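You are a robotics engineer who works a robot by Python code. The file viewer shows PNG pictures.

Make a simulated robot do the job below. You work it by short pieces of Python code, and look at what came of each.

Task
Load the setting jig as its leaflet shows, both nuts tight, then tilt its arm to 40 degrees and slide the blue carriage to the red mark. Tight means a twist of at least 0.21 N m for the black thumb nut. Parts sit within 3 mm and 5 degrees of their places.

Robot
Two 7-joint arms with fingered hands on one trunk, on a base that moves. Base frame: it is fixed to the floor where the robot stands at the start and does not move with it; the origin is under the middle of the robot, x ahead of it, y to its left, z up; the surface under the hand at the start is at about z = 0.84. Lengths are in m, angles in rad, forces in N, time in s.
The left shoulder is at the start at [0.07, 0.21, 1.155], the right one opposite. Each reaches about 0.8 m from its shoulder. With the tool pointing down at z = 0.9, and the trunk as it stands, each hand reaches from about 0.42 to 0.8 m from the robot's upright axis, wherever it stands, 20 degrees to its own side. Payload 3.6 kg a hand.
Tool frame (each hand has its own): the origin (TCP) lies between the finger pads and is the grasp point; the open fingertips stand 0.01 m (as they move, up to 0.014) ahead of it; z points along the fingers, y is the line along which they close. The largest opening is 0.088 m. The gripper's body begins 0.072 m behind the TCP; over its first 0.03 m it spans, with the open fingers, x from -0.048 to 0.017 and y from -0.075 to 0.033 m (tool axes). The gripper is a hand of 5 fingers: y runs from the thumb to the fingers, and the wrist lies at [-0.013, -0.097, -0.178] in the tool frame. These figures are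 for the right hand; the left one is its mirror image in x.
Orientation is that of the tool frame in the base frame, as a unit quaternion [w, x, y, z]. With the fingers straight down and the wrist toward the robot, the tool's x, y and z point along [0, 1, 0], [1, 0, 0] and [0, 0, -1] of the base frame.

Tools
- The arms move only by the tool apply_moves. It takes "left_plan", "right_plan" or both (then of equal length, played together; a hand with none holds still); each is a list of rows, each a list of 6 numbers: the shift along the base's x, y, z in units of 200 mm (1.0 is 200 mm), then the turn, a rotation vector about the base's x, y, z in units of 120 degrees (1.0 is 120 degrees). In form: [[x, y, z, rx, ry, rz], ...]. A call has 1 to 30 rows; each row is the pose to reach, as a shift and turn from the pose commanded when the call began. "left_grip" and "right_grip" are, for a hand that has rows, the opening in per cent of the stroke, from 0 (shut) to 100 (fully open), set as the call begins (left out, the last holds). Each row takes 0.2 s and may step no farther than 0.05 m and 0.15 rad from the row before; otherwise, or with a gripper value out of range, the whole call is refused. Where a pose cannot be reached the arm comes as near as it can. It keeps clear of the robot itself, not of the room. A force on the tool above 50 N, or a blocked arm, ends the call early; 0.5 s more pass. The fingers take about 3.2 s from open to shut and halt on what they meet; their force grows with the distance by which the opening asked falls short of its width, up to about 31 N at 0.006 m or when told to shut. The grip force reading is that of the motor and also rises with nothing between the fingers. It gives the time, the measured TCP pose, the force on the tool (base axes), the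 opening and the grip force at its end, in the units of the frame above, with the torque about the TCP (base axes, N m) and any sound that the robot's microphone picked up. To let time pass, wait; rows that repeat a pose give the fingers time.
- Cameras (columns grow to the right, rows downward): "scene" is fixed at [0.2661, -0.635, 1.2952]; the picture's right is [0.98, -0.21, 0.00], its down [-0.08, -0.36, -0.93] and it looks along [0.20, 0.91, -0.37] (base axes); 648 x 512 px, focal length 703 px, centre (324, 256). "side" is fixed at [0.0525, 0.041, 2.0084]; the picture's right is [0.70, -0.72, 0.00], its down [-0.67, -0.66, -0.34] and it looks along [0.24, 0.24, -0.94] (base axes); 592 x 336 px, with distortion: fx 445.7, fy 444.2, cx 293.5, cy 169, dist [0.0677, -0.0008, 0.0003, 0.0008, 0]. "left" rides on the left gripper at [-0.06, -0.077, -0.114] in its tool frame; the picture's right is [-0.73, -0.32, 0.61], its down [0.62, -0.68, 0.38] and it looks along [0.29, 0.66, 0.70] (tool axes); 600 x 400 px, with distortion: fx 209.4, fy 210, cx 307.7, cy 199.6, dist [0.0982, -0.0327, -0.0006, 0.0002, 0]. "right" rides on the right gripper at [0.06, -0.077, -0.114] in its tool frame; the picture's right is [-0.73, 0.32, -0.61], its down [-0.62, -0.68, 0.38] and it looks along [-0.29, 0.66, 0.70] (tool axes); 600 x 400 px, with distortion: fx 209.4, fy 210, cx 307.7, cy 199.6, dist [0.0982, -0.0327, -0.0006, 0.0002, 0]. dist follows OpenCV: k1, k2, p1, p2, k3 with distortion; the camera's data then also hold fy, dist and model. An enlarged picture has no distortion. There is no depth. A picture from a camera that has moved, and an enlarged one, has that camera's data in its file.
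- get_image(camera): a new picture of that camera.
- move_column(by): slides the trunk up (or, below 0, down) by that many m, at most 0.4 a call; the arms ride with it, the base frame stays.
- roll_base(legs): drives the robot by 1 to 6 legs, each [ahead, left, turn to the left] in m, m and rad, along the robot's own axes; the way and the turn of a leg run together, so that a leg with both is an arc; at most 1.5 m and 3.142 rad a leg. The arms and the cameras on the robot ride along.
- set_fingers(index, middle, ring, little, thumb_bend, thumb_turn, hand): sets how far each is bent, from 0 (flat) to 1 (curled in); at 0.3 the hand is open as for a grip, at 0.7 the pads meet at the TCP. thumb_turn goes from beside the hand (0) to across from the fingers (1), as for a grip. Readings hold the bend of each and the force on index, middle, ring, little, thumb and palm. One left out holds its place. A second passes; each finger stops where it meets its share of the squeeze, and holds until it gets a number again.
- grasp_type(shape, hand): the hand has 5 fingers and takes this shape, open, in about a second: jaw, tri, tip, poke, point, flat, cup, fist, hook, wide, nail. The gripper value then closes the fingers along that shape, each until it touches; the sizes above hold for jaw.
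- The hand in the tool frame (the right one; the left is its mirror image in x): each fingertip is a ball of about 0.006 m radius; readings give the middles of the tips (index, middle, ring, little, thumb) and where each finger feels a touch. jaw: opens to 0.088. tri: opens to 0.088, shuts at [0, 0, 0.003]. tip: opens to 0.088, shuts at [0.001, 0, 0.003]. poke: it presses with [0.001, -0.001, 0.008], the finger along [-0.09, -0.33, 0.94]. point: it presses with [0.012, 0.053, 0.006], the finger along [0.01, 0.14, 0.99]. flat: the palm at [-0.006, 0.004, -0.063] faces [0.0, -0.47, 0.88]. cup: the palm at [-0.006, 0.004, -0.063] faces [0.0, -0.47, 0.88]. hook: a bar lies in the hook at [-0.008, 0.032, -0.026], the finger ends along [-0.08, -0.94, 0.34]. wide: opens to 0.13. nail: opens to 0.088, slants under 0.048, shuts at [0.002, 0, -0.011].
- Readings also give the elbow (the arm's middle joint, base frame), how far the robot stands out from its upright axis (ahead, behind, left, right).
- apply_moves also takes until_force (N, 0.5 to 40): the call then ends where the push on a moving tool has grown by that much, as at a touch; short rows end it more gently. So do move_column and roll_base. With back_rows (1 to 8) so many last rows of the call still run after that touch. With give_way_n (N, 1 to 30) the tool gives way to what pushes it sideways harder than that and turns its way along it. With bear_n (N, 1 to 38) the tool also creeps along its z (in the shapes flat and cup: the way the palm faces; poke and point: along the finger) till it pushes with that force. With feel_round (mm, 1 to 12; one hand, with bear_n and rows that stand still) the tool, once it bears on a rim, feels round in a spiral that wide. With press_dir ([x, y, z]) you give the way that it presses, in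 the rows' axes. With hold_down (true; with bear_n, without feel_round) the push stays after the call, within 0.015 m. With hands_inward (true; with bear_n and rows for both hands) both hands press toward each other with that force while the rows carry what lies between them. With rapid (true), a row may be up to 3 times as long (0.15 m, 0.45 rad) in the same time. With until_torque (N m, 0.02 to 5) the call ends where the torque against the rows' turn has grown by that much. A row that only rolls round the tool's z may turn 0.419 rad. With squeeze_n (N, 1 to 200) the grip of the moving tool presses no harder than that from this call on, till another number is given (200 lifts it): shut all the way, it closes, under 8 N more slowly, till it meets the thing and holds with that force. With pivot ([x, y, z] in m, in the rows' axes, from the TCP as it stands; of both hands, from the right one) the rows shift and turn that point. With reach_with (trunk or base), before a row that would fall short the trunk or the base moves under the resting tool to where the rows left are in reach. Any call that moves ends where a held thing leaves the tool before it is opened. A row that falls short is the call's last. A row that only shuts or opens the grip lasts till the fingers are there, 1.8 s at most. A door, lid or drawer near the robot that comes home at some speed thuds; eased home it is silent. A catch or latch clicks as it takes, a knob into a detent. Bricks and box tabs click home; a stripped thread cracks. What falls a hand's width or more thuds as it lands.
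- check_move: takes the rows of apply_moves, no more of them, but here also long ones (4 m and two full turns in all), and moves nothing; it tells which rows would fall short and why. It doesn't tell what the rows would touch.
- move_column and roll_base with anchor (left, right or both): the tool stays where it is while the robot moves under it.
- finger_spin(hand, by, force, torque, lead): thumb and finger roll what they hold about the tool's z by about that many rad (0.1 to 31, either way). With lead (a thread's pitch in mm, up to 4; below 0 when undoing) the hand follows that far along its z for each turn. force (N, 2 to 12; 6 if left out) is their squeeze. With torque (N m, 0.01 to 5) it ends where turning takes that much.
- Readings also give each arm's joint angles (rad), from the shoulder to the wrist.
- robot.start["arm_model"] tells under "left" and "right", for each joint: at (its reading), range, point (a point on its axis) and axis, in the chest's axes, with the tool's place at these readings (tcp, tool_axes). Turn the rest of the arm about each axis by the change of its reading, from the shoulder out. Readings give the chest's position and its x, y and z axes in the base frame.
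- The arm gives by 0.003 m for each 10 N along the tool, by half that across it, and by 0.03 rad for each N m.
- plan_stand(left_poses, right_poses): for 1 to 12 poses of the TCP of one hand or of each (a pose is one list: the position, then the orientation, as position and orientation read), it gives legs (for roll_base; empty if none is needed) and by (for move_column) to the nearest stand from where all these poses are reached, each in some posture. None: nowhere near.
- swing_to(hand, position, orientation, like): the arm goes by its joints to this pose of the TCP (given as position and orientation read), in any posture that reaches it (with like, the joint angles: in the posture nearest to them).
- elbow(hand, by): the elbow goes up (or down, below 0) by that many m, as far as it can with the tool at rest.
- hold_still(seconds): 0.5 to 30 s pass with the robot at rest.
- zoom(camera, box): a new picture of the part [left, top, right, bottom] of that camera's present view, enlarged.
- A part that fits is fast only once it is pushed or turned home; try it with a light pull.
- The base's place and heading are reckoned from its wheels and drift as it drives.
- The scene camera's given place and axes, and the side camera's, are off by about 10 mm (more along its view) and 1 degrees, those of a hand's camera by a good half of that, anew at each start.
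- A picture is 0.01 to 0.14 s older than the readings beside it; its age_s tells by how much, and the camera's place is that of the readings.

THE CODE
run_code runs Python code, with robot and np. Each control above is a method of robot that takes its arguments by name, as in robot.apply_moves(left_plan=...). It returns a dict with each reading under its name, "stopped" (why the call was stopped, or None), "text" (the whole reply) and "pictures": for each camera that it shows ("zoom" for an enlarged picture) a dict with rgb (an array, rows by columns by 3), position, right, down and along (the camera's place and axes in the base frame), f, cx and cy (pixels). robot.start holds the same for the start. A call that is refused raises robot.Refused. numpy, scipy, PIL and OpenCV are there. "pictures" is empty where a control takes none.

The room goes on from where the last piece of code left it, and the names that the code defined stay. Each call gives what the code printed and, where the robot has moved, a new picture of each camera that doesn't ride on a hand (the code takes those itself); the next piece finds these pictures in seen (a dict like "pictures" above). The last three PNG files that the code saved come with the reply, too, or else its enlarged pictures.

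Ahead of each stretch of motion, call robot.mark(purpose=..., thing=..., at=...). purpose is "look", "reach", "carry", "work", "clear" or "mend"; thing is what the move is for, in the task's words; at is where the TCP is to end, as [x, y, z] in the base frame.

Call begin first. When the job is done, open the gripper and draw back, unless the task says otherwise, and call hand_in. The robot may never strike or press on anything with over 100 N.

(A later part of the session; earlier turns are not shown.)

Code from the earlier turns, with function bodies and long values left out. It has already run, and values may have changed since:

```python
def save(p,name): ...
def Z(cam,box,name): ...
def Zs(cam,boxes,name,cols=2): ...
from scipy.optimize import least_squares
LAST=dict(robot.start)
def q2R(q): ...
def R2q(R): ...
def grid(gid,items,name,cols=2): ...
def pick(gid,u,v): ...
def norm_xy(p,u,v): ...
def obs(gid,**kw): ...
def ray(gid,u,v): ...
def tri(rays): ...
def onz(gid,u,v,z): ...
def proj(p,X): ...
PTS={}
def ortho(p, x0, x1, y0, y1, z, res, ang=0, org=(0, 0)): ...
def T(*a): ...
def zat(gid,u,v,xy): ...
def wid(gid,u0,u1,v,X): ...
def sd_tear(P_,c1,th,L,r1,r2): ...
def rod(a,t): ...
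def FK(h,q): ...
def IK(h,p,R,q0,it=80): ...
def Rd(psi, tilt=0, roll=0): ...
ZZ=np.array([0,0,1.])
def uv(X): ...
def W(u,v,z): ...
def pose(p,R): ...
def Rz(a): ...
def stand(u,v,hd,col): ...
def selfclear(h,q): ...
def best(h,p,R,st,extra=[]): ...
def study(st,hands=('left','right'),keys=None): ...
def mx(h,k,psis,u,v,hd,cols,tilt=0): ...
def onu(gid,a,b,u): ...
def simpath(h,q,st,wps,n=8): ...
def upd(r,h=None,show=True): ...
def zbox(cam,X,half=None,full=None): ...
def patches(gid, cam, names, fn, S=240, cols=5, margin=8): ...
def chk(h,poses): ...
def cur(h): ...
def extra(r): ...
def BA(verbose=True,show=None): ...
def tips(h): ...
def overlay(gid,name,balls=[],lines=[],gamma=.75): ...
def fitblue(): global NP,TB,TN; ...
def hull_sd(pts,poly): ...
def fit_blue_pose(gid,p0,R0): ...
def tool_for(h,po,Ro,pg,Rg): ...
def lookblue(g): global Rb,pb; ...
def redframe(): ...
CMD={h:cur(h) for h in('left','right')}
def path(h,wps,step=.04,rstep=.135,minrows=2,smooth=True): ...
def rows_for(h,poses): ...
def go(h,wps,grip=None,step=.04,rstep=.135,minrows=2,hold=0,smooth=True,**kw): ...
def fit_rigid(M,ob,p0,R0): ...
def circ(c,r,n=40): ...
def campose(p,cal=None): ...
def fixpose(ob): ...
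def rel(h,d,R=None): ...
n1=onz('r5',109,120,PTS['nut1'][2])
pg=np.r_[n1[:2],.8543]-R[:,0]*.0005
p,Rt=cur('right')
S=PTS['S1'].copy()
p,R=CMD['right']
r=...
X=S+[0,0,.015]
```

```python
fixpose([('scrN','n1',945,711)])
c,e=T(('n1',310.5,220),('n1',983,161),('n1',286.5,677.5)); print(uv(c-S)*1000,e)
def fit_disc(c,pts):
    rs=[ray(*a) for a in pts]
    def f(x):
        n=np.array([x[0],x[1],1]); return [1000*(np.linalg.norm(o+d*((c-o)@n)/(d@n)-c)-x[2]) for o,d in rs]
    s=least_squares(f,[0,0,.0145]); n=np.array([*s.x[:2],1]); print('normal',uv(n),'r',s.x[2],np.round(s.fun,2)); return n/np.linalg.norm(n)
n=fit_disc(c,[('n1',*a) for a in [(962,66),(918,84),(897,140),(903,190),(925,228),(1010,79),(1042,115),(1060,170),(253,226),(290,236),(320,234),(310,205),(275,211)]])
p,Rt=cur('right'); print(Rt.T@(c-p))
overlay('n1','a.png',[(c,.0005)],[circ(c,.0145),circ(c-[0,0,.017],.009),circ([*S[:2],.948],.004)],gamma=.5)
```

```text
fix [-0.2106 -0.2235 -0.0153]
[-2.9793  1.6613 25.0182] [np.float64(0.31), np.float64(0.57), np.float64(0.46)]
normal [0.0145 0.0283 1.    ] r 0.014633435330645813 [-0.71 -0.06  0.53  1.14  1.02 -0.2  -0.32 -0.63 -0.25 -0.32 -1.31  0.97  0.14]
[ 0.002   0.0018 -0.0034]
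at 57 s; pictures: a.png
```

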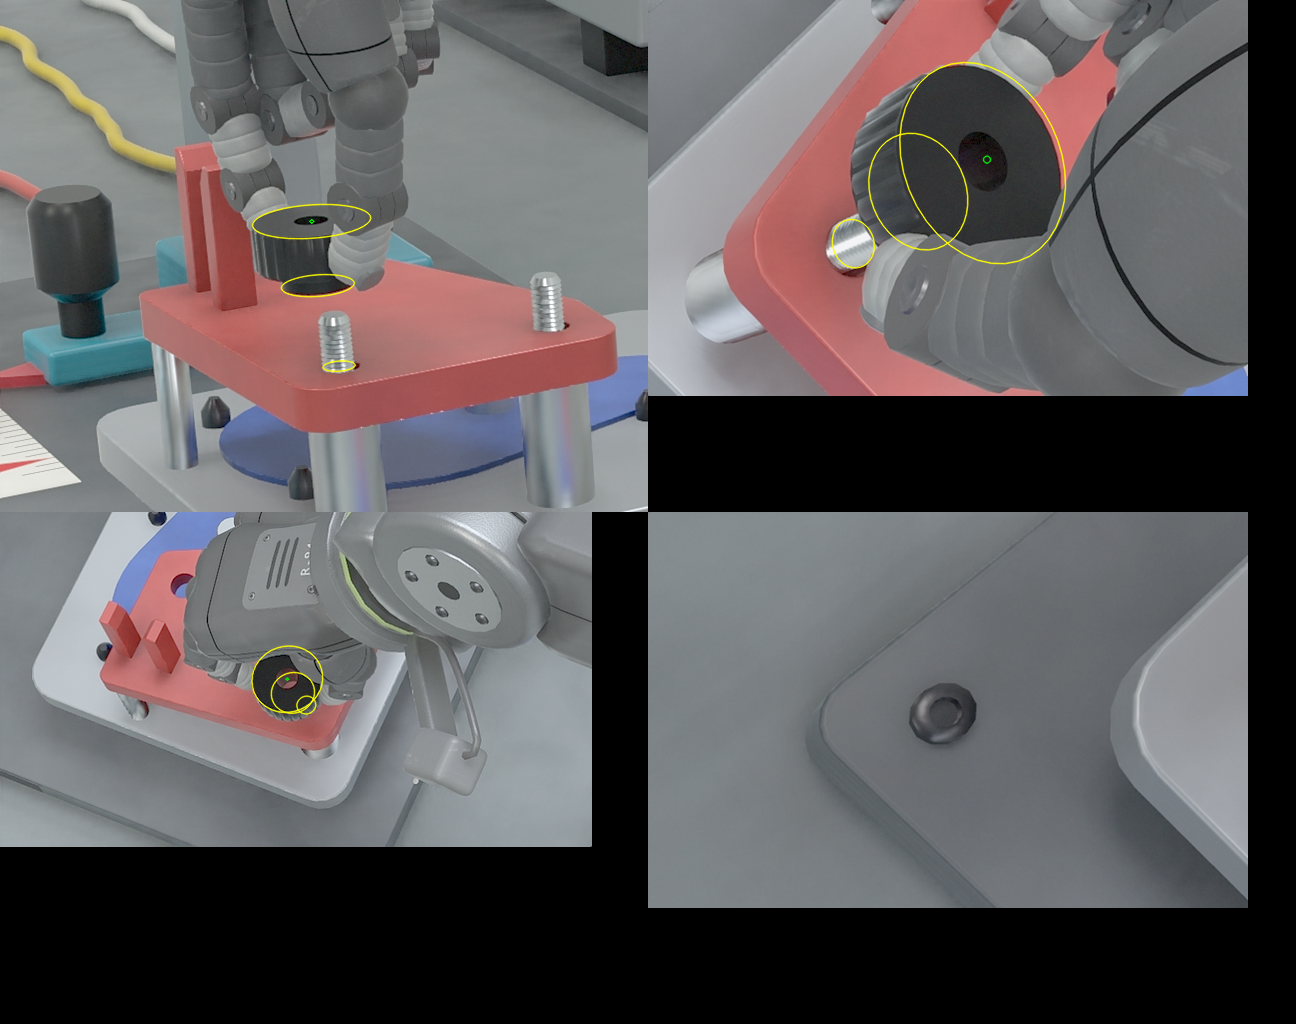

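```python
p,Rt=cur('right'); pf=p+W(.0031,-.0016,-.008)   # nut's foot level with the stud's top
r=go('right',[rel('right',pf-p+[0,0,.0015])],minrows=3)
e=cur('right')[0]-pf; print(uv(e)*1000); e[2]=0
r=go('right',[rel('right',-.7*e+[0,0,-.001]),rel('right',-.7*e+[0,0,-.009])],step=.0015,until_force=3)
print(uv(cur('right')[0]-pf)*1000,LAST['right_fingertips'])
grid('n2',[zbox('scene',X),zbox('right',X,60),zbox('side',X)],None); overlay('n2','a.png',[(S,.0005)],gamma=.5)
```

```text
stopped: None t 58.4
right p [0.2057, 0.4047, 0.9768] uv [0.347  0.2928 0.9768] psi 125.0 z [ 0.003 -0.003 -1.   ] F [-0.2, -0.3, -0.3] T [0.0, -0.01, 0.01] gap 0.025 ff [7.5, 0.0, 0.0, 0.1, 7.6, 0.0]
  | right joints allow a turn about the tool's z of: [0.349, -1.222]
rows 3 err uv mm [-0.7  1.5 -0.2] q [1.761, 0.298, -1.777, 1.827, 1.957, -0.773, -0.41] chest [-0.1085, 0.1612, 1.1541]
[-0.3015  1.2863  1.5   ]
stopped: stopped in row 6 (right hand): the force on the tool changed by as much as was asked; the commanded pose now lies on the row's line, as far along as the tool got t 60.2
right p [0.2079, 0.4027, 0.9745] uv [0.3482 0.2901 0.9745] psi 125.0 z [ 0.001 -0.004 -1.   ] F [-1.3, 0.5, 0.7] T [0.02, 0.07, 0.03] gap 0.0253 ff [8.6, 0.0, 0.1, 0.0, 7.1, 0.0]
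  | right joints allow a turn about the tool's z of: [0.349, -1.222]
  | stopped in row 6 (right hand): the force on the tool changed by as much as was asked; the commanded pose now lies on the row's line, as far along as the tool got
rows 8 err uv mm [ 0.6 -0.9  6.6] q [1.754, 0.304, -1.777, 1.829, 1.951, -0.773, -0.415] chest [-0.1087, 0.1615, 1.1541]
[ 0.9469 -1.4121 -0.8   ] [[-0.0002, 0.0196, 0.003], [-0.0067, -0.0013, -0.0495], [-0.0205, -0.004, -0.0557], [-0.0309, -0.0062, -0.0599], [-0.0001, -0.0163, 0.0013]]
at 60 s; pictures: scene, side, a.png
```

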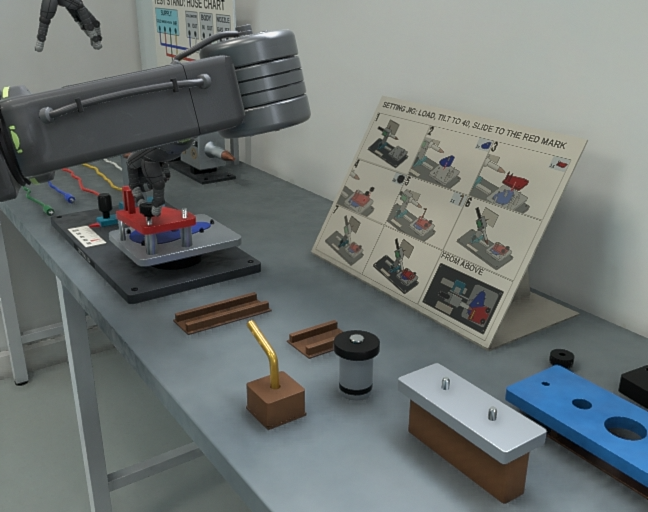

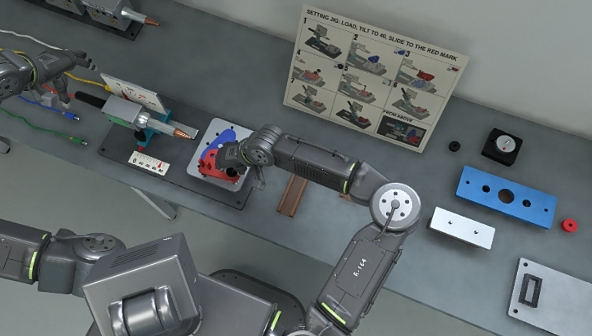

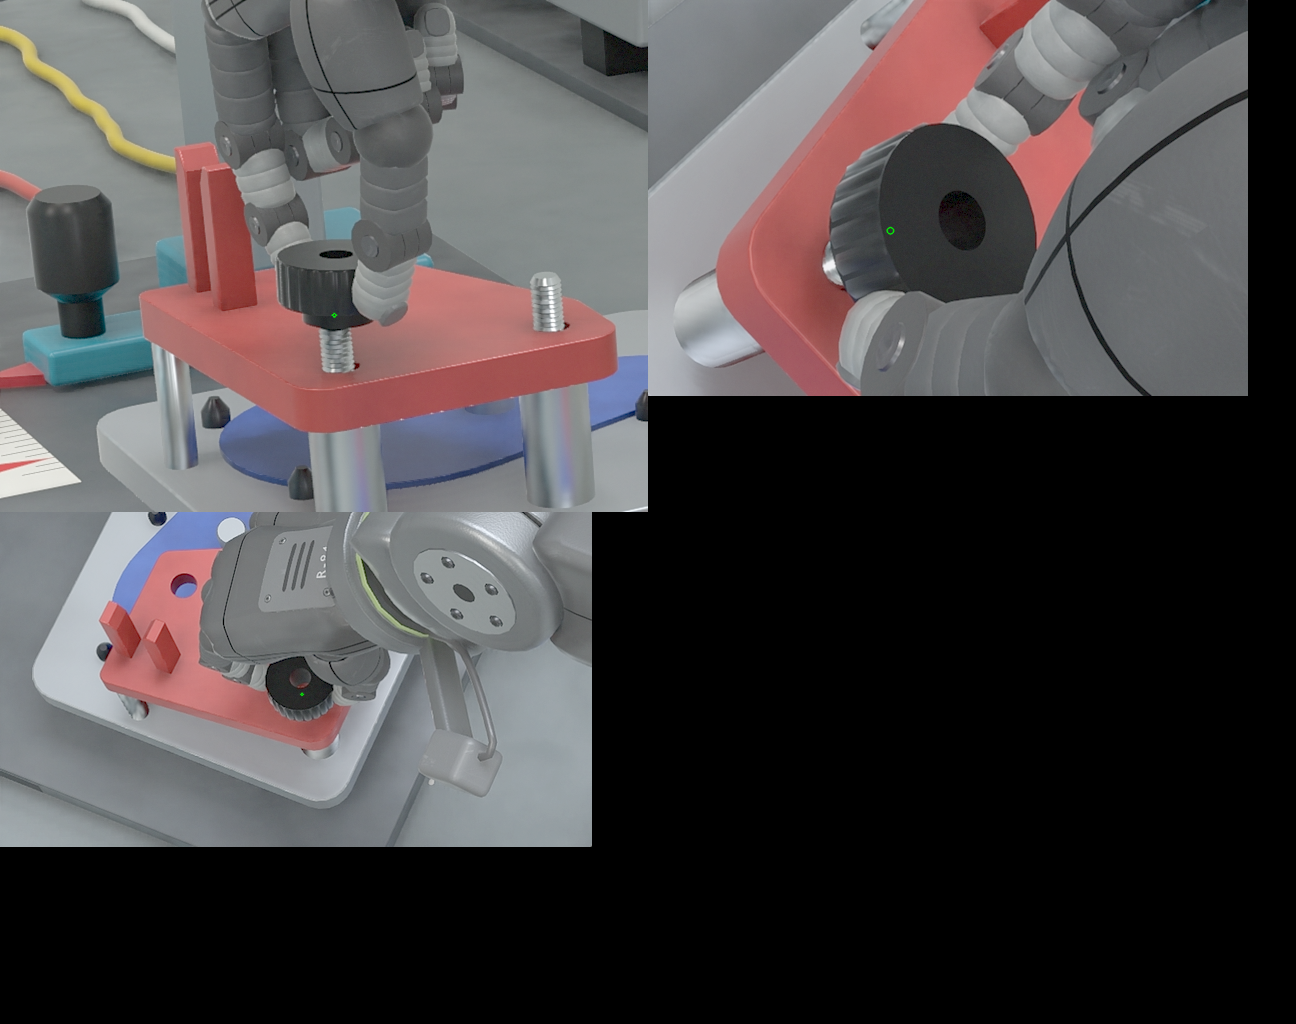

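```python
c,e=T(('n2',336,254),('n2',962,220),('n2',299.5,678)); print(uv(c-S)*1000,e)
r=go('right',[rel('right',W(-.0008,.0011,0))],minrows=3,hold=3,bear_n=2.5)
print(uv(cur('right')[0]-pf)*1000,LAST['right_fingertips'])
grid('n2',[zbox('scene',X),zbox('right',X,60),zbox('side',X)],None); overlay('n2','a.png',[(S,.0005)],gamma=.5)
```

```text
[ 2.1542 -0.7143 15.9564] [np.float64(0.4), np.float64(0.84), np.float64(0.45)]
stopped: None t 61.6
right p [0.2057, 0.4038, 0.9705] uv [0.3466 0.2919 0.9705] psi 125.0 z [ 0.003 -0.003 -1.   ] F [-0.4, 0.0, -0.2] T [0.02, 0.0, -0.02] gap 0.0253 ff [7.9, 0.0, 0.0, 0.0, 7.6, 0.0]
  | right joints allow a turn about the tool's z of: [0.349, -1.222]
rows 6 err uv mm [-0.8  0.8 -4. ] q [1.751, 0.3, -1.782, 1.829, 1.944, -0.768, -0.41] chest [-0.1085, 0.1612, 1.1541]
[-0.6517  0.4572 -4.8   ] [[-0.0002, 0.0196, 0.003], [-0.0067, -0.0013, -0.0495], [-0.0205, -0.004, -0.0557], [-0.0309, -0.0062, -0.0599], [-0.0001, -0.0163, 0.0013]]
at 62 s; pictures: scene, side, a.png
```

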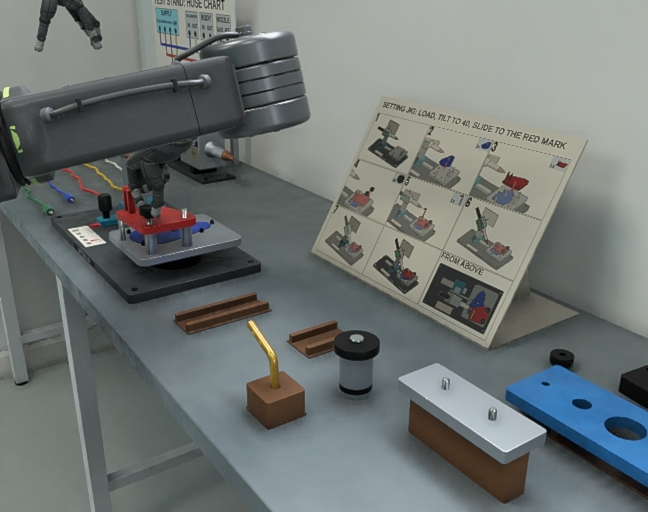

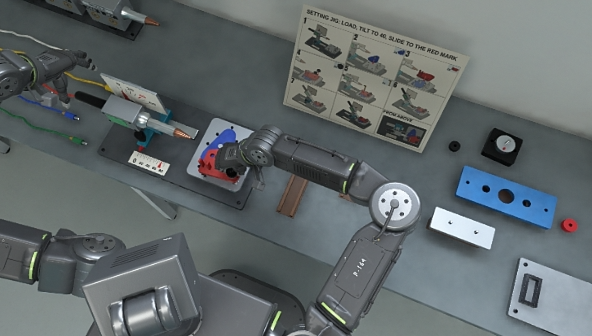

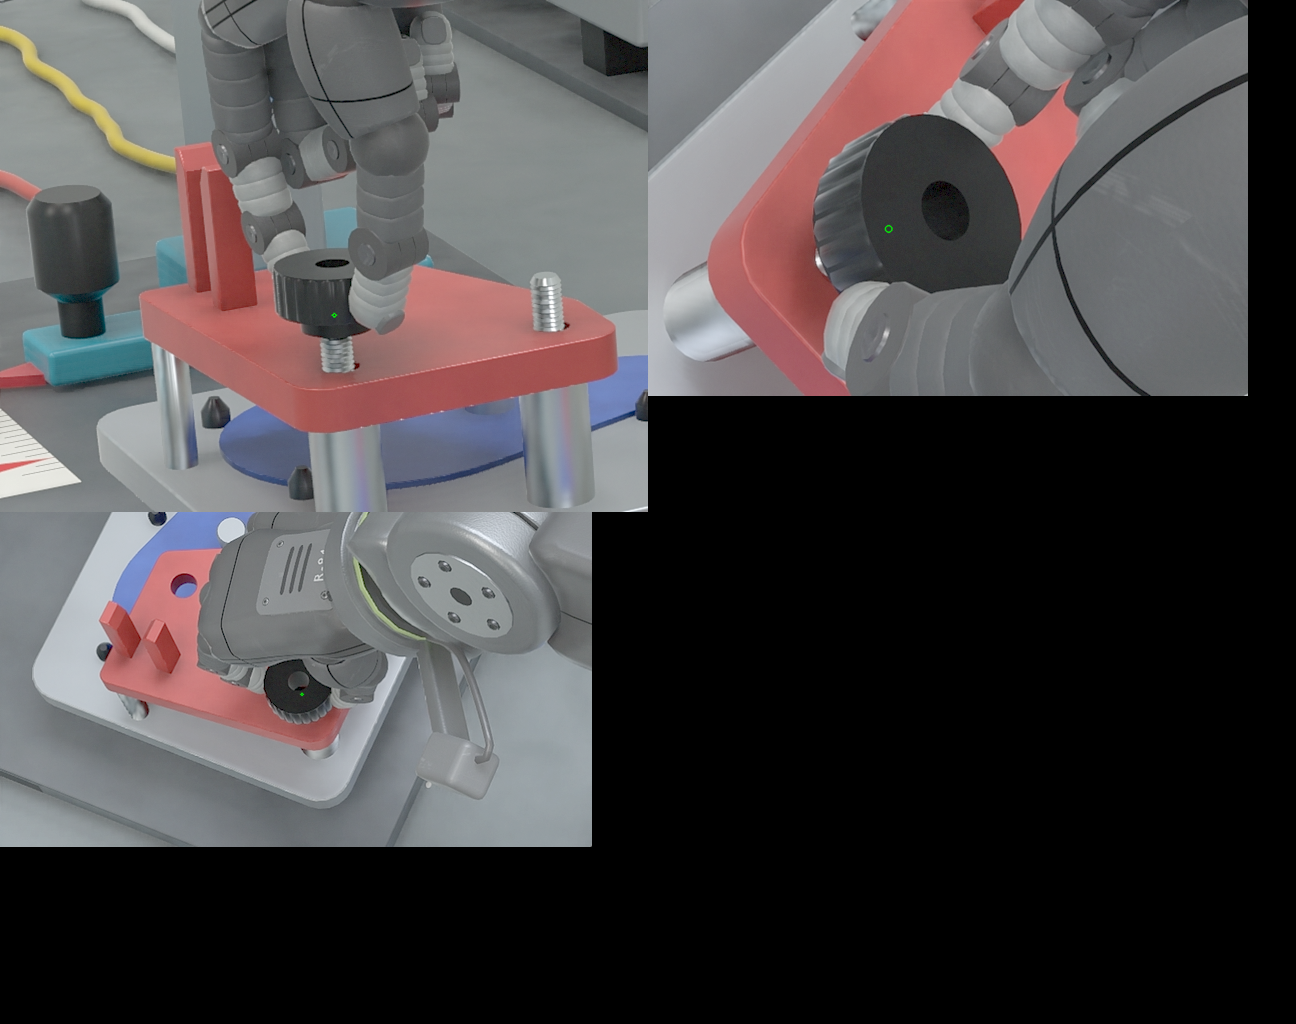

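```python
c,e=T(('n2',332.5,263.5),('n2',945,210),('n2',298,681)); print(uv(c-S)*1000,e)
def arc(h,c,axis,deg,n=8,d=(0,0,0)):
    p,R=CMD[h]; out=[]
    for s in np.linspace(0,1,n+1)[1:]:
        D=rod(axis,np.radians(deg)*s); out.append((c+D@(p-c)+s*np.array(d),D@R))
    return out
robot.mark(purpose='work',thing='black thumb nut',at=(S+[0,0,0]).tolist())
r=go('right',arc('right',S,ZZ,-60),rstep=.12,bear_n=2.5)
print(uv(cur('right')[0]-pf)*1000,LAST['right_fingertips'])
def looknut(g='n2'):
    X=S+[0,0,.008]; grid(g,[zbox('scene',X),zbox('right',X,60),zbox('side',X)],None); overlay(g,'a.png',[(S,.0005)],gamma=.5)
looknut()
```

```text
[ 0.9524  0.0114 13.3943] [np.float64(0.12), np.float64(0.21), np.float64(0.12)]
stopped: None t 64.2
right p [0.2039, 0.4029, 0.9658] uv [0.3446 0.2918 0.9658] psi 64.7 z [-0.002  0.002 -1.   ] F [-1.2, 3.7, 1.8] T [0.0, -0.02, 0.04] gap 0.026 ff [10.2, 0.0, 0.0, 0.1, 6.9, 0.0]
  | right joints allow a turn about the tool's z of: [1.396, -0.524]
rows 10 err uv mm [-0.4  1.  -4.7] q [1.93, 0.194, -1.911, 2.119, 1.038, -0.965, 1.452] chest [-0.1096, 0.1615, 1.1546]
[-2.6601  0.3286 -9.5   ] [[-0.0002, 0.0196, 0.003], [-0.0067, -0.0013, -0.0495], [-0.0205, -0.004, -0.0557], [-0.0309, -0.0062, -0.0599], [-0.0014, -0.0174, 0.0016]]
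at 64 s; pictures: scene, side, a.png
```

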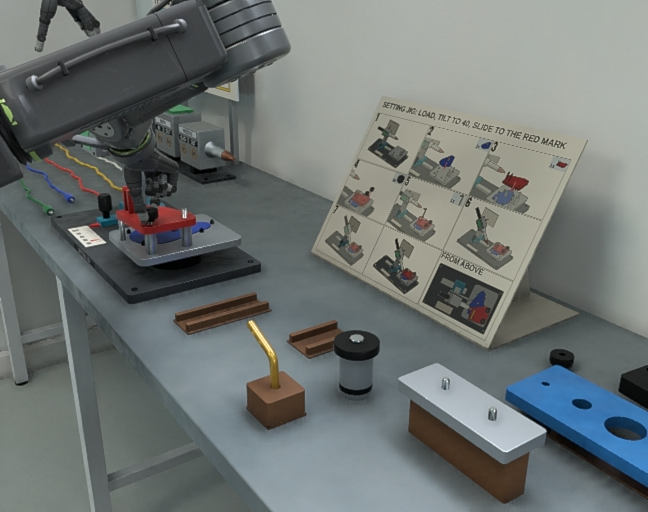

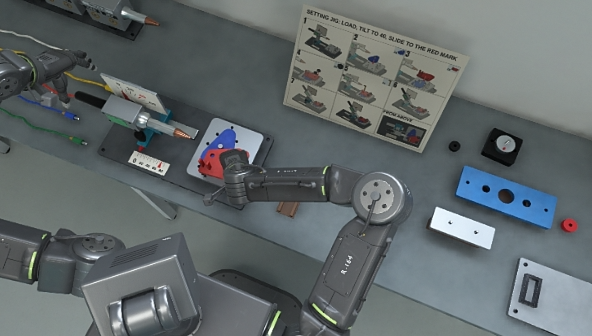

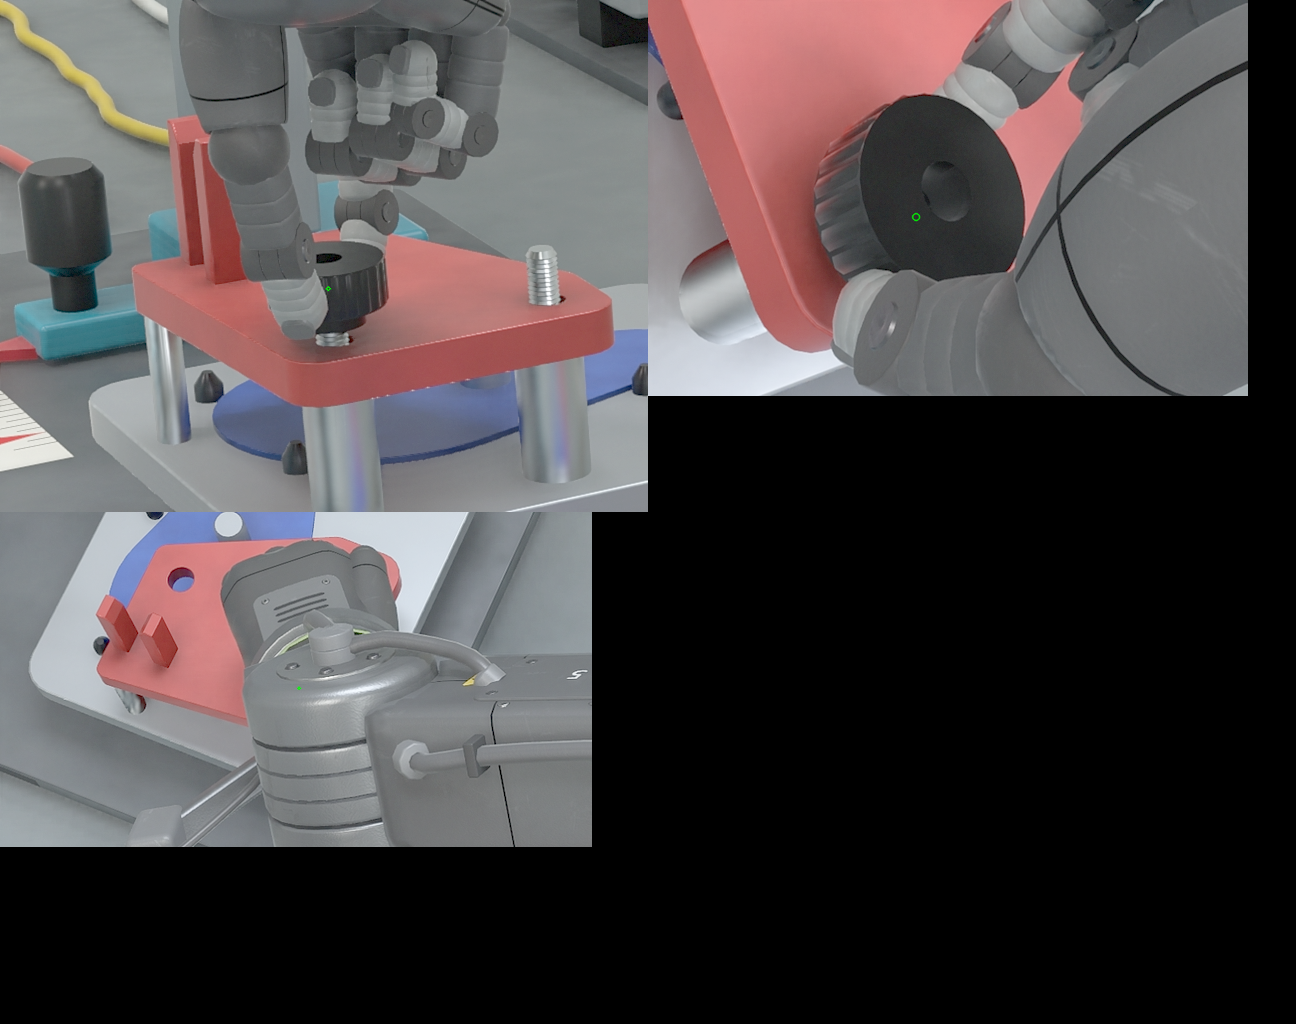

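```python
print(zat('n2',325,258,S),zat('n2',946,191,S))
r=upd(robot.finger_spin(hand='right',by=6.3,force=6,torque=0.1,lead=1.5),'right'); extra(r); CMD['right']=cur('right'); print(LAST['right_fingertips'])
looknut('n3')
```

```text
[0.2037 0.4039 0.9697] [0.203  0.4051 0.9701]
stopped: None t 84.7
right p [0.2047, 0.4018, 0.962] uv [0.3449 0.2905 0.962 ] psi 65.0 z [ 0.002 -0.002 -1.   ] F [0.5, -0.1, -0.1] T [-0.02, -0.01, 0.02] gap 0.0251 ff [0.1, 0.1, 0.1, 0.2, 0.0, 0.0]
  | fingers rolled: 6.388
  | strokes: 10
[[0.0089, 0.0208, 0.0034], [-0.0073, -0.0015, -0.0437], [-0.0208, -0.0049, -0.0499], [-0.0313, -0.006, -0.0544], [-0.0092, -0.0178, 0.0029]]
at 85 s; pictures: scene, side, a.png
```

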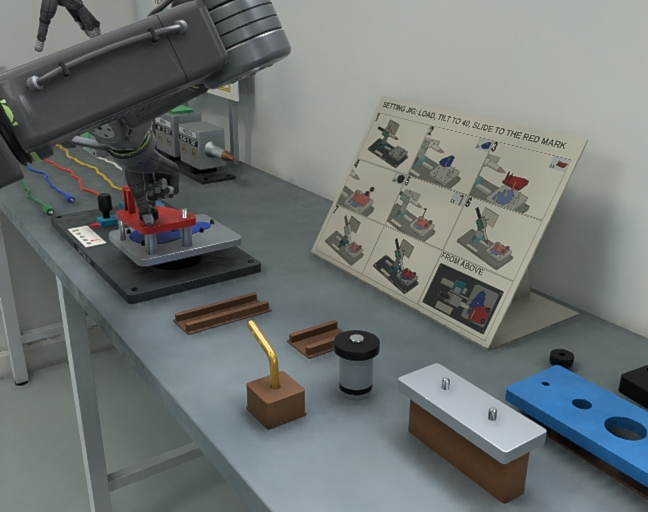

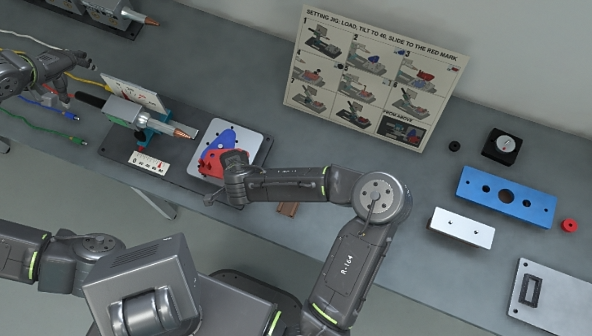

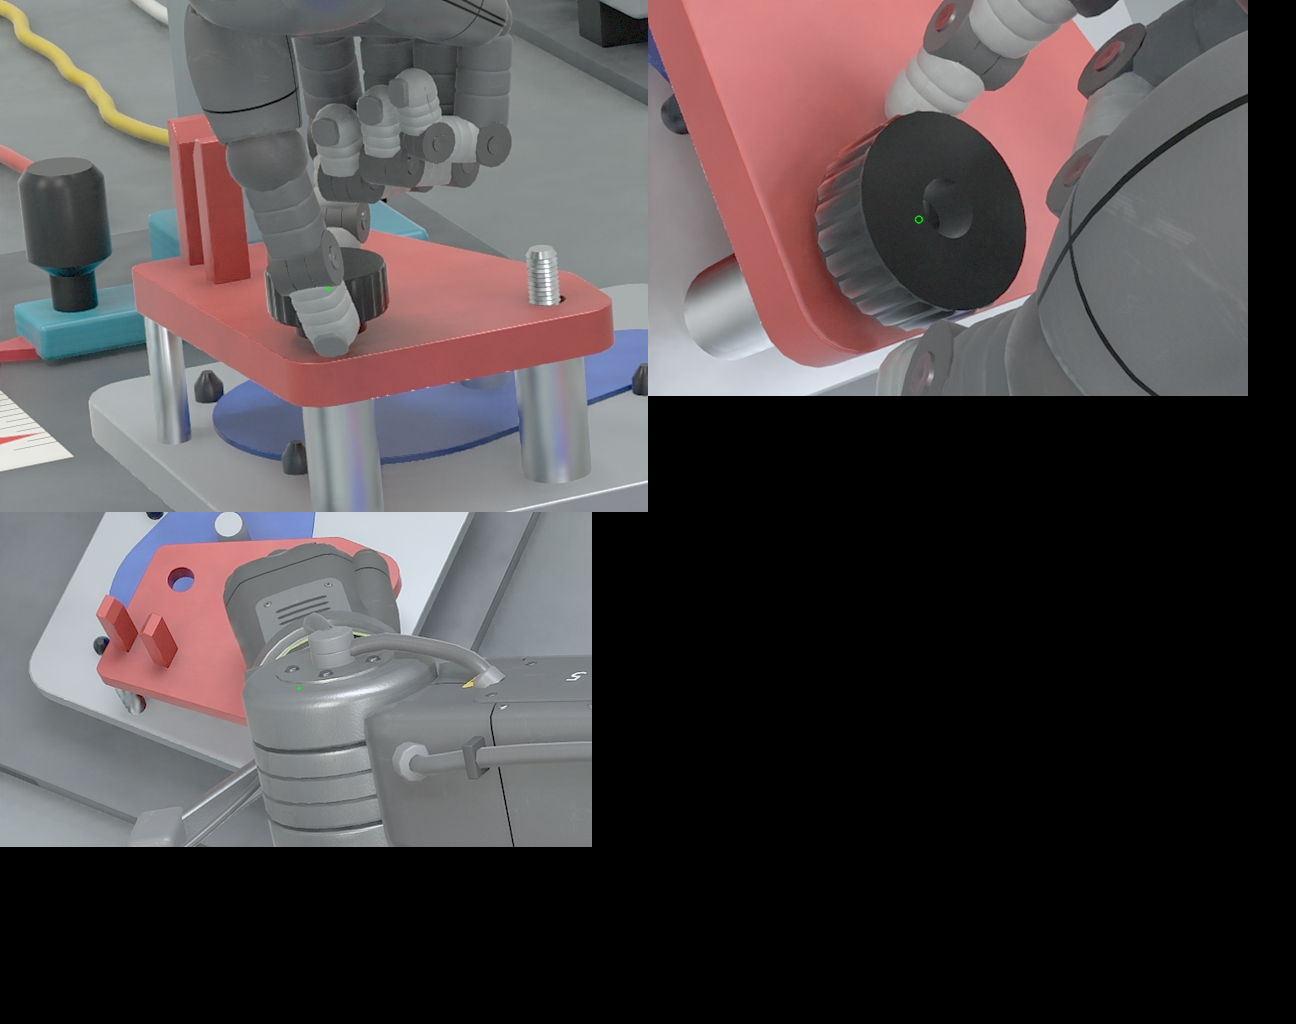

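```python
print(zat('n3',947,208,S))
r=upd(robot.finger_spin(hand='right',by=19,force=6,torque=0.30,lead=0.4),'right'); extra(r); CMD['right']=cur('right'); print(LAST['right_fingertips'])
looknut('n4')
```

```text
[0.2039 0.4036 0.9684]
stopped: None t 156.8
right p [0.1983, 0.3994, 0.9587] uv [0.3381 0.2908 0.9587] psi 5.1 z [-0.001 -0.004 -1.   ] F [-0.2, 0.4, -0.3] T [-0.01, 0.01, -0.02] gap 0.0362 ff [0.7, 0.1, 0.1, 0.0, 0.0, 0.0]
  | fingers rolled: 17.89
  | strokes: 23
[[0.0003, 0.0236, 0.0035], [-0.0071, -0.0032, -0.0403], [-0.0212, -0.0063, -0.0481], [-0.0312, -0.0057, -0.0533], [-0.0009, -0.0236, 0.0023]]
at 157 s; pictures: scene, side, a.png
```

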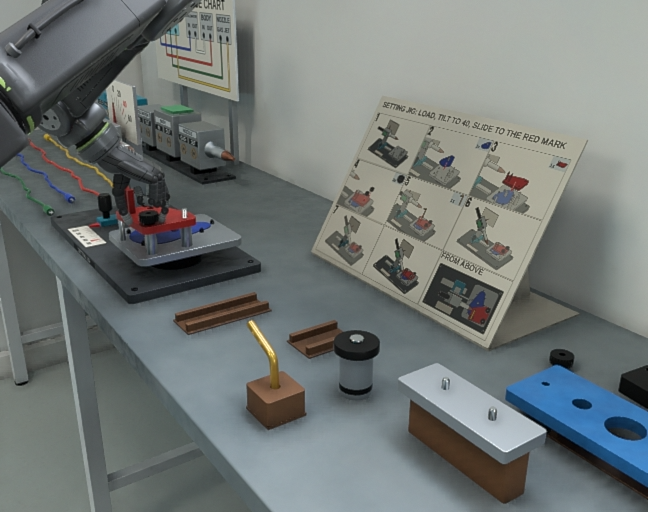

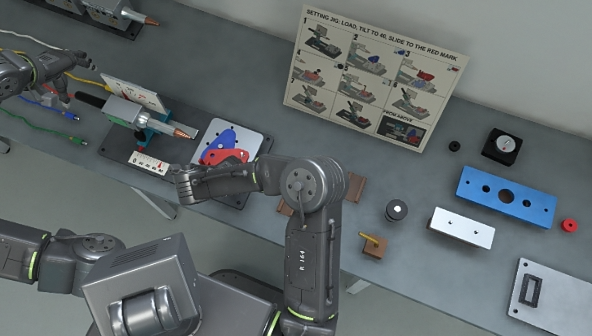

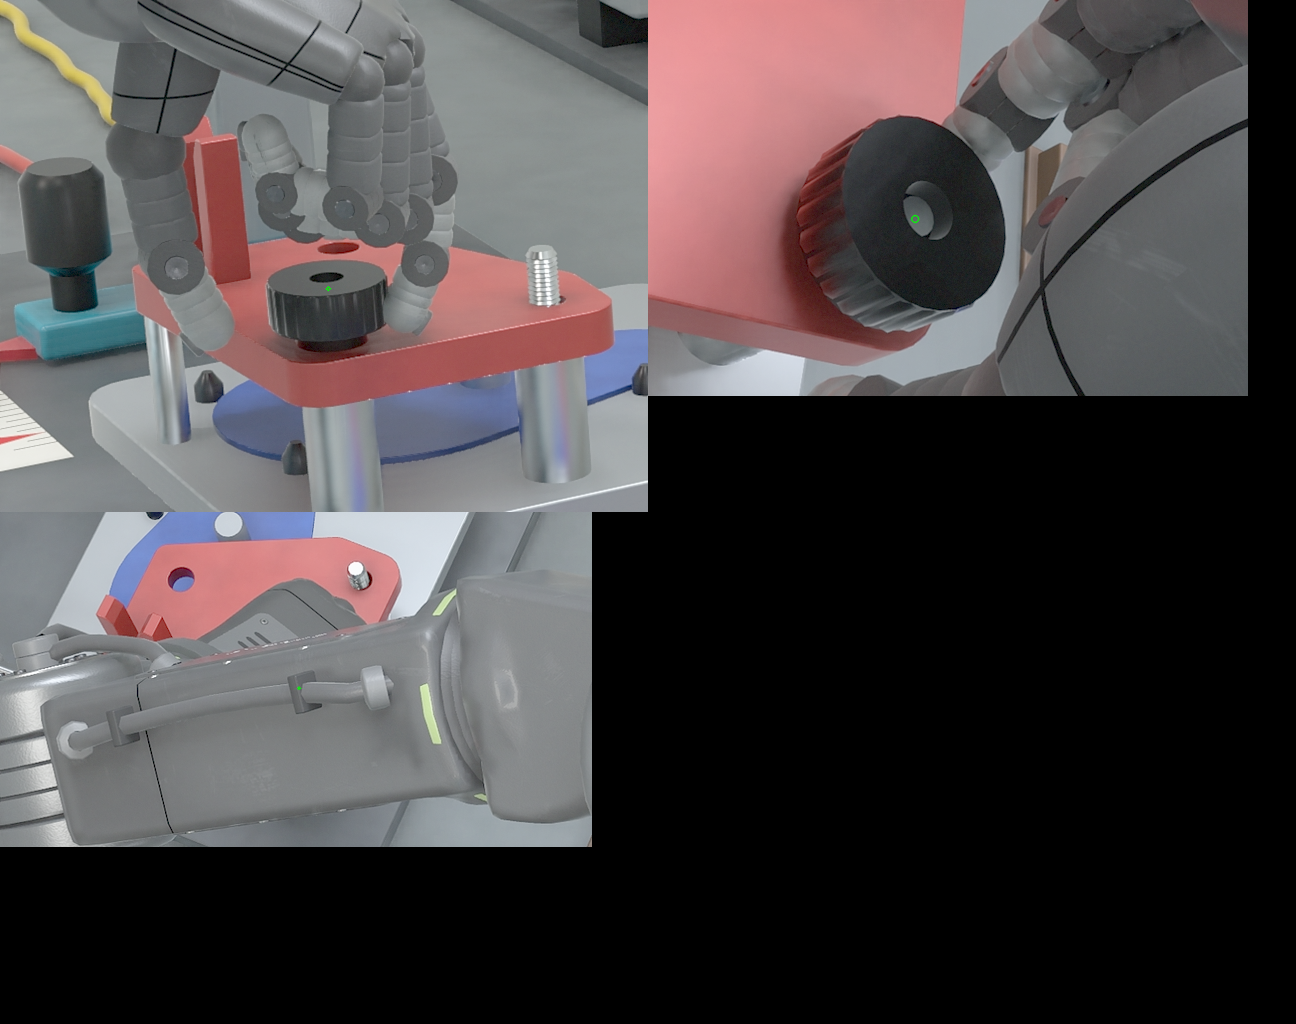

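```python
print('\n'.join(l for l in r['text'].split('\n') if not l.startswith('left_'))); print([k for k in r if not k.startswith('left')])
print(zat('n4',326,277,S),zat('n4',927,210,S))
```

```text
time: 156.8
right_position: [0.1983, 0.3994, 0.9587]
right_orientation: [0.001, 0.675, 0.738, -0.002]
right_contact_force: [-0.2, 0.4, -0.3]
right_mean force: [0.11, -1.44, -0.28]
right_wrist_torque: [-0.01, 0.01, -0.02]
right_finger_gap: 0.0362
right_finger_force: 0.0
right_shape: tip
right_bend: [0.53, 0.93, 0.96, 0.97, 0.54, 1.0]
right_finger forces: [0.7, 0.1, 0.1, 0.0, 0.0, 0.0]
right_fingertips: [[0.0003, 0.0236, 0.0035], [-0.0071, -0.0032, -0.0403], [-0.0212, -0.0063, -0.0481], [-0.0312, -0.0057, -0.0533], [-0.0009, -0.0236, 0.0023]]
right_touch: [[0.0012, 0.0198, 0.0029], -, -, -, -]
right_joint angles: [2.101, -0.195, -1.967, 1.923, 1.452, -1.408, 2.396]
right_elbow: [0.243, 0.1707, 1.2924]
trunk travel left (down, up): [-0.691, 0.249]
robot x, y, heading: [-0.1115, 0.159, 0.397]
stands out: [0.448, 0.267, 0.57, 0.271]
chest position: [-0.1088, 0.1611, 1.1538]
chest axes: [[0.9221, 0.387, -0.0019], [-0.387, 0.9221, -0.002], [0.001, 0.0026, 1.0]]
fingers rolled: 17.89
strokes: 23
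['stopped', 'text', 'time', 'right_position', 'right_orientation', 'right_contact_force', 'right_mean force', 'right_wrist_torque', 'right_finger_gap', 'right_finger_force', 'right_shape', 'right_bend', 'right_finger forces', 'right_fingertips', 'right_touch', 'right_joint angles', 'right_elbow', 'trunk travel left (down, up)', 'robot x, y, heading', 'stands out', 'chest position', 'chest axes', 'fingers rolled', 'strokes', 'pictures']
[0.2035 0.4039 0.9647] [0.2039 0.4041 0.9649]
at 157 s; pictures: none, as the robot has not moved
```

```python
pc=np.r_[S[:2],.9622]
robot.mark(purpose='work',thing='black thumb nut',at=pc.tolist())
r=go('right',[(pc,Rd(20)),(pc,Rd(88))],grip=48)
r=upd(robot.grasp_type(shape='tri',hand='right'),'right')
p,Rt=cur('right'); print('nut in tool',Rt.T@(pc-p))
r=go('right',[(pc,Rd(88))],grip=0,squeeze_n=200,minrows=1,hold=11)
print(LAST['right_fingertips'],LAST['right_finger_force'],LAST['right_touch'])
looknut('n4')
```

```text
stopped: None t 159.7
right p [0.2039, 0.4047, 0.9626] uv [0.3453 0.2935 0.9626] psi 87.7 z [ 0.004 -0.    -1.   ] F [-0.5, 0.3, 0.4] T [0.0, -0.01, -0.04] gap 0.0415 ff [0.0, 0.0, 0.1, 0.0, 0.1, 0.0]
  | right joints allow a turn about the tool's z of: [1.745, -0.175]
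rows 12 err uv mm [0.5 0.7 0.4] q [2.002, 0.222, -2.023, 2.058, 1.218, -0.595, 0.962] chest [-0.1086, 0.1606, 1.1543]
stopped: None t 160.6
right p [0.2043, 0.4016, 0.9646] uv [0.3445 0.2905 0.9646] psi 87.5 z [ 0.004  0.002 -1.   ] F [0.5, 0.0, -0.7] T [0.01, 0.0, 0.02] gap 0.0788 ff [0.0, 0.0, 0.0, 0.0, 0.0, 0.0]
nut in tool [0.0006 0.0022 0.0024]
stopped: None t 163.7
right p [0.2041, 0.4033, 0.9625] uv [0.3449 0.2921 0.9625] psi 88.1 z [-0.    -0.002 -1.   ] F [-1.1, -4.1, 0.2] T [0.0, 0.09, -0.04] gap 0.0182 ff [12.0, 10.5, 0.0, 0.1, 26.8, 0.0]
  | right joints allow a turn about the tool's z of: [1.745, -0.175]
rows 12 err uv mm [ 0.1 -0.7  0.3] q [2.004, 0.223, -2.026, 2.056, 1.229, -0.59, 0.944] chest [-0.1088, 0.1609, 1.1543]
[[0.01, 0.0147, 0.0027], [-0.0124, 0.0141, 0.0019], [-0.0209, -0.0056, -0.0498], [-0.0302, -0.007, -0.0547], [0.0006, -0.016, 0.0016]] 30.8 [[0.0081, 0.0122, 0.0026], [-0.0096, 0.0108, 0.0031], None, None, [0.0003, -0.0127, 0.0029]]
at 164 s; pictures: scene, side, a.png
```

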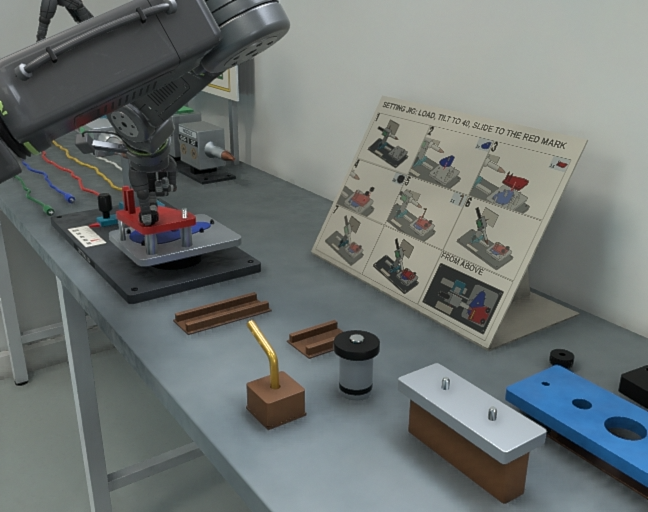

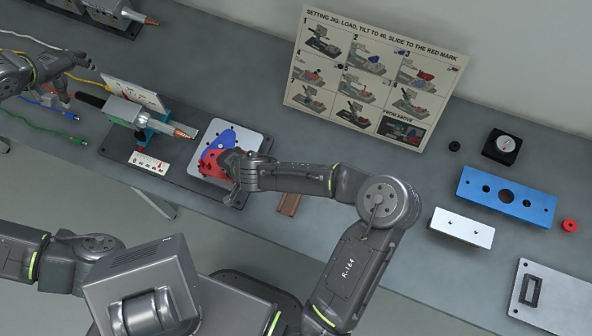

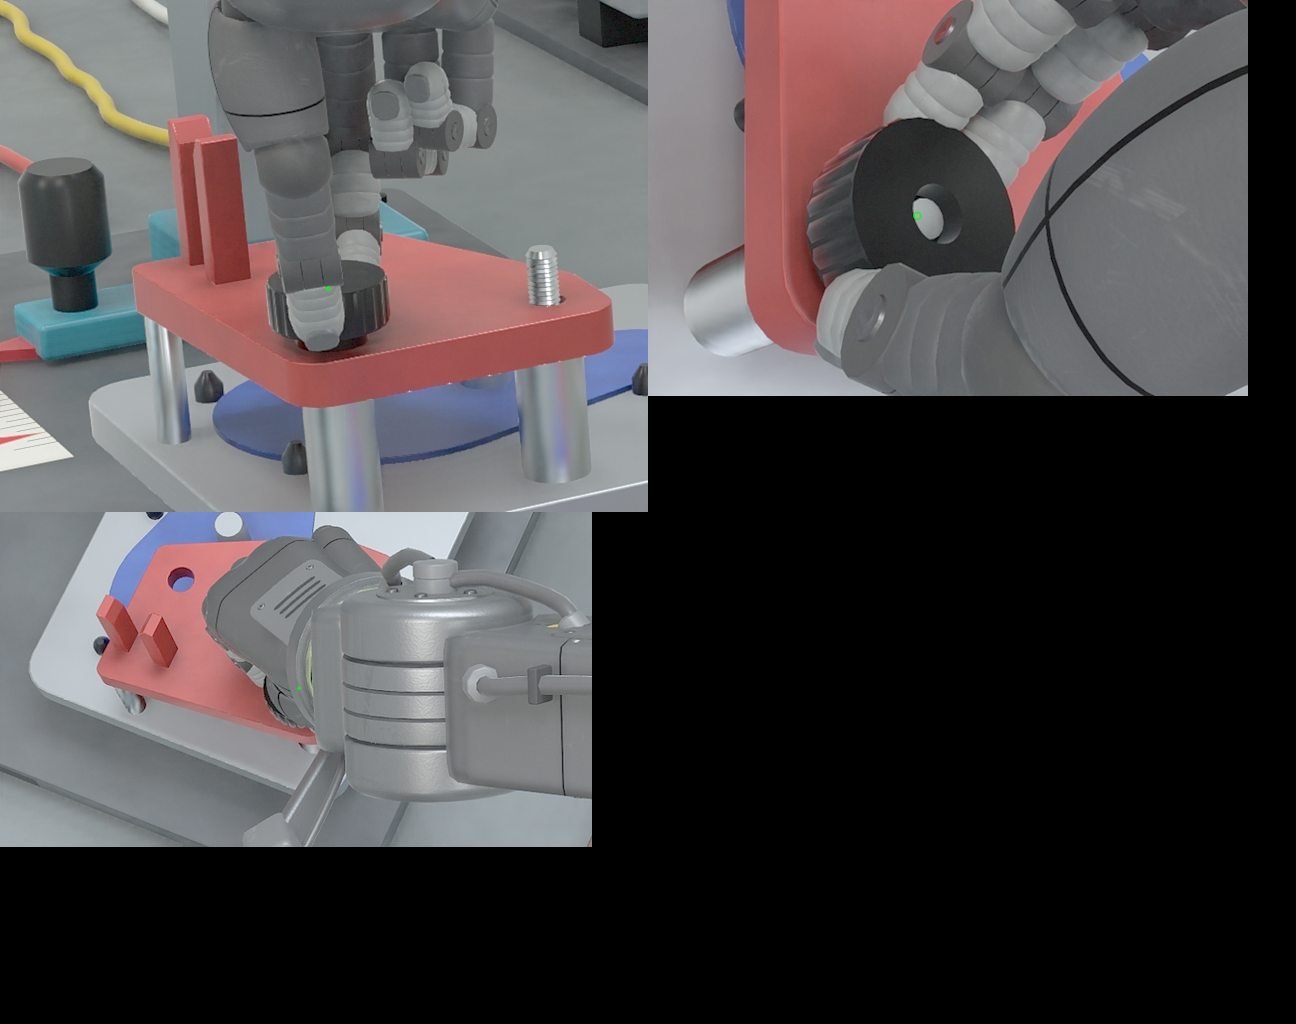

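```python
r=go('right',arc('right',S,ZZ,-55),rstep=.04,until_torque=.29)
print(LAST['right_fingertips'],LAST['right_finger_force'],LAST['right_touch'])
looknut('n5')
rr=robot.get_image(camera='right'); print(rr['text'][:300], list(rr))
```

```text
stopped: None t 171.7
right p [0.2124, 0.4014, 0.9626] uv [0.3519 0.2871 0.9626] psi 32.5 z [ 0.007  0.005 -1.   ] F [22.7, -5.5, -0.2] T [0.04, -0.07, -0.13] gap 0.0065 ff [16.0, 22.8, 0.0, 0.1, 20.9, 0.0]
  | right joints allow a turn about the tool's z of: [0.698, -1.047]
rows 25 err uv mm [ 7.2 -5.5  0.3] q [2.044, -0.019, -1.957, 2.065, 1.161, -1.246, 2.042] chest [-0.1036, 0.1605, 1.1551]
[[0.008, 0.0122, 0.004], [-0.0051, 0.009, 0.0025], [-0.0202, -0.0048, -0.0544], [-0.0303, -0.0035, -0.0588], [-0.0072, 0.0058, -0.005]] 30.6 [[0.0071, 0.0097, 0.0033], [-0.0052, 0.0062, 0.0033], None, None, [-0.0066, 0.0039, -0.0017]]
taken ['stopped', 'text', 'taken', 'pictures']
at 172 s; pictures: scene, side, a.png
```

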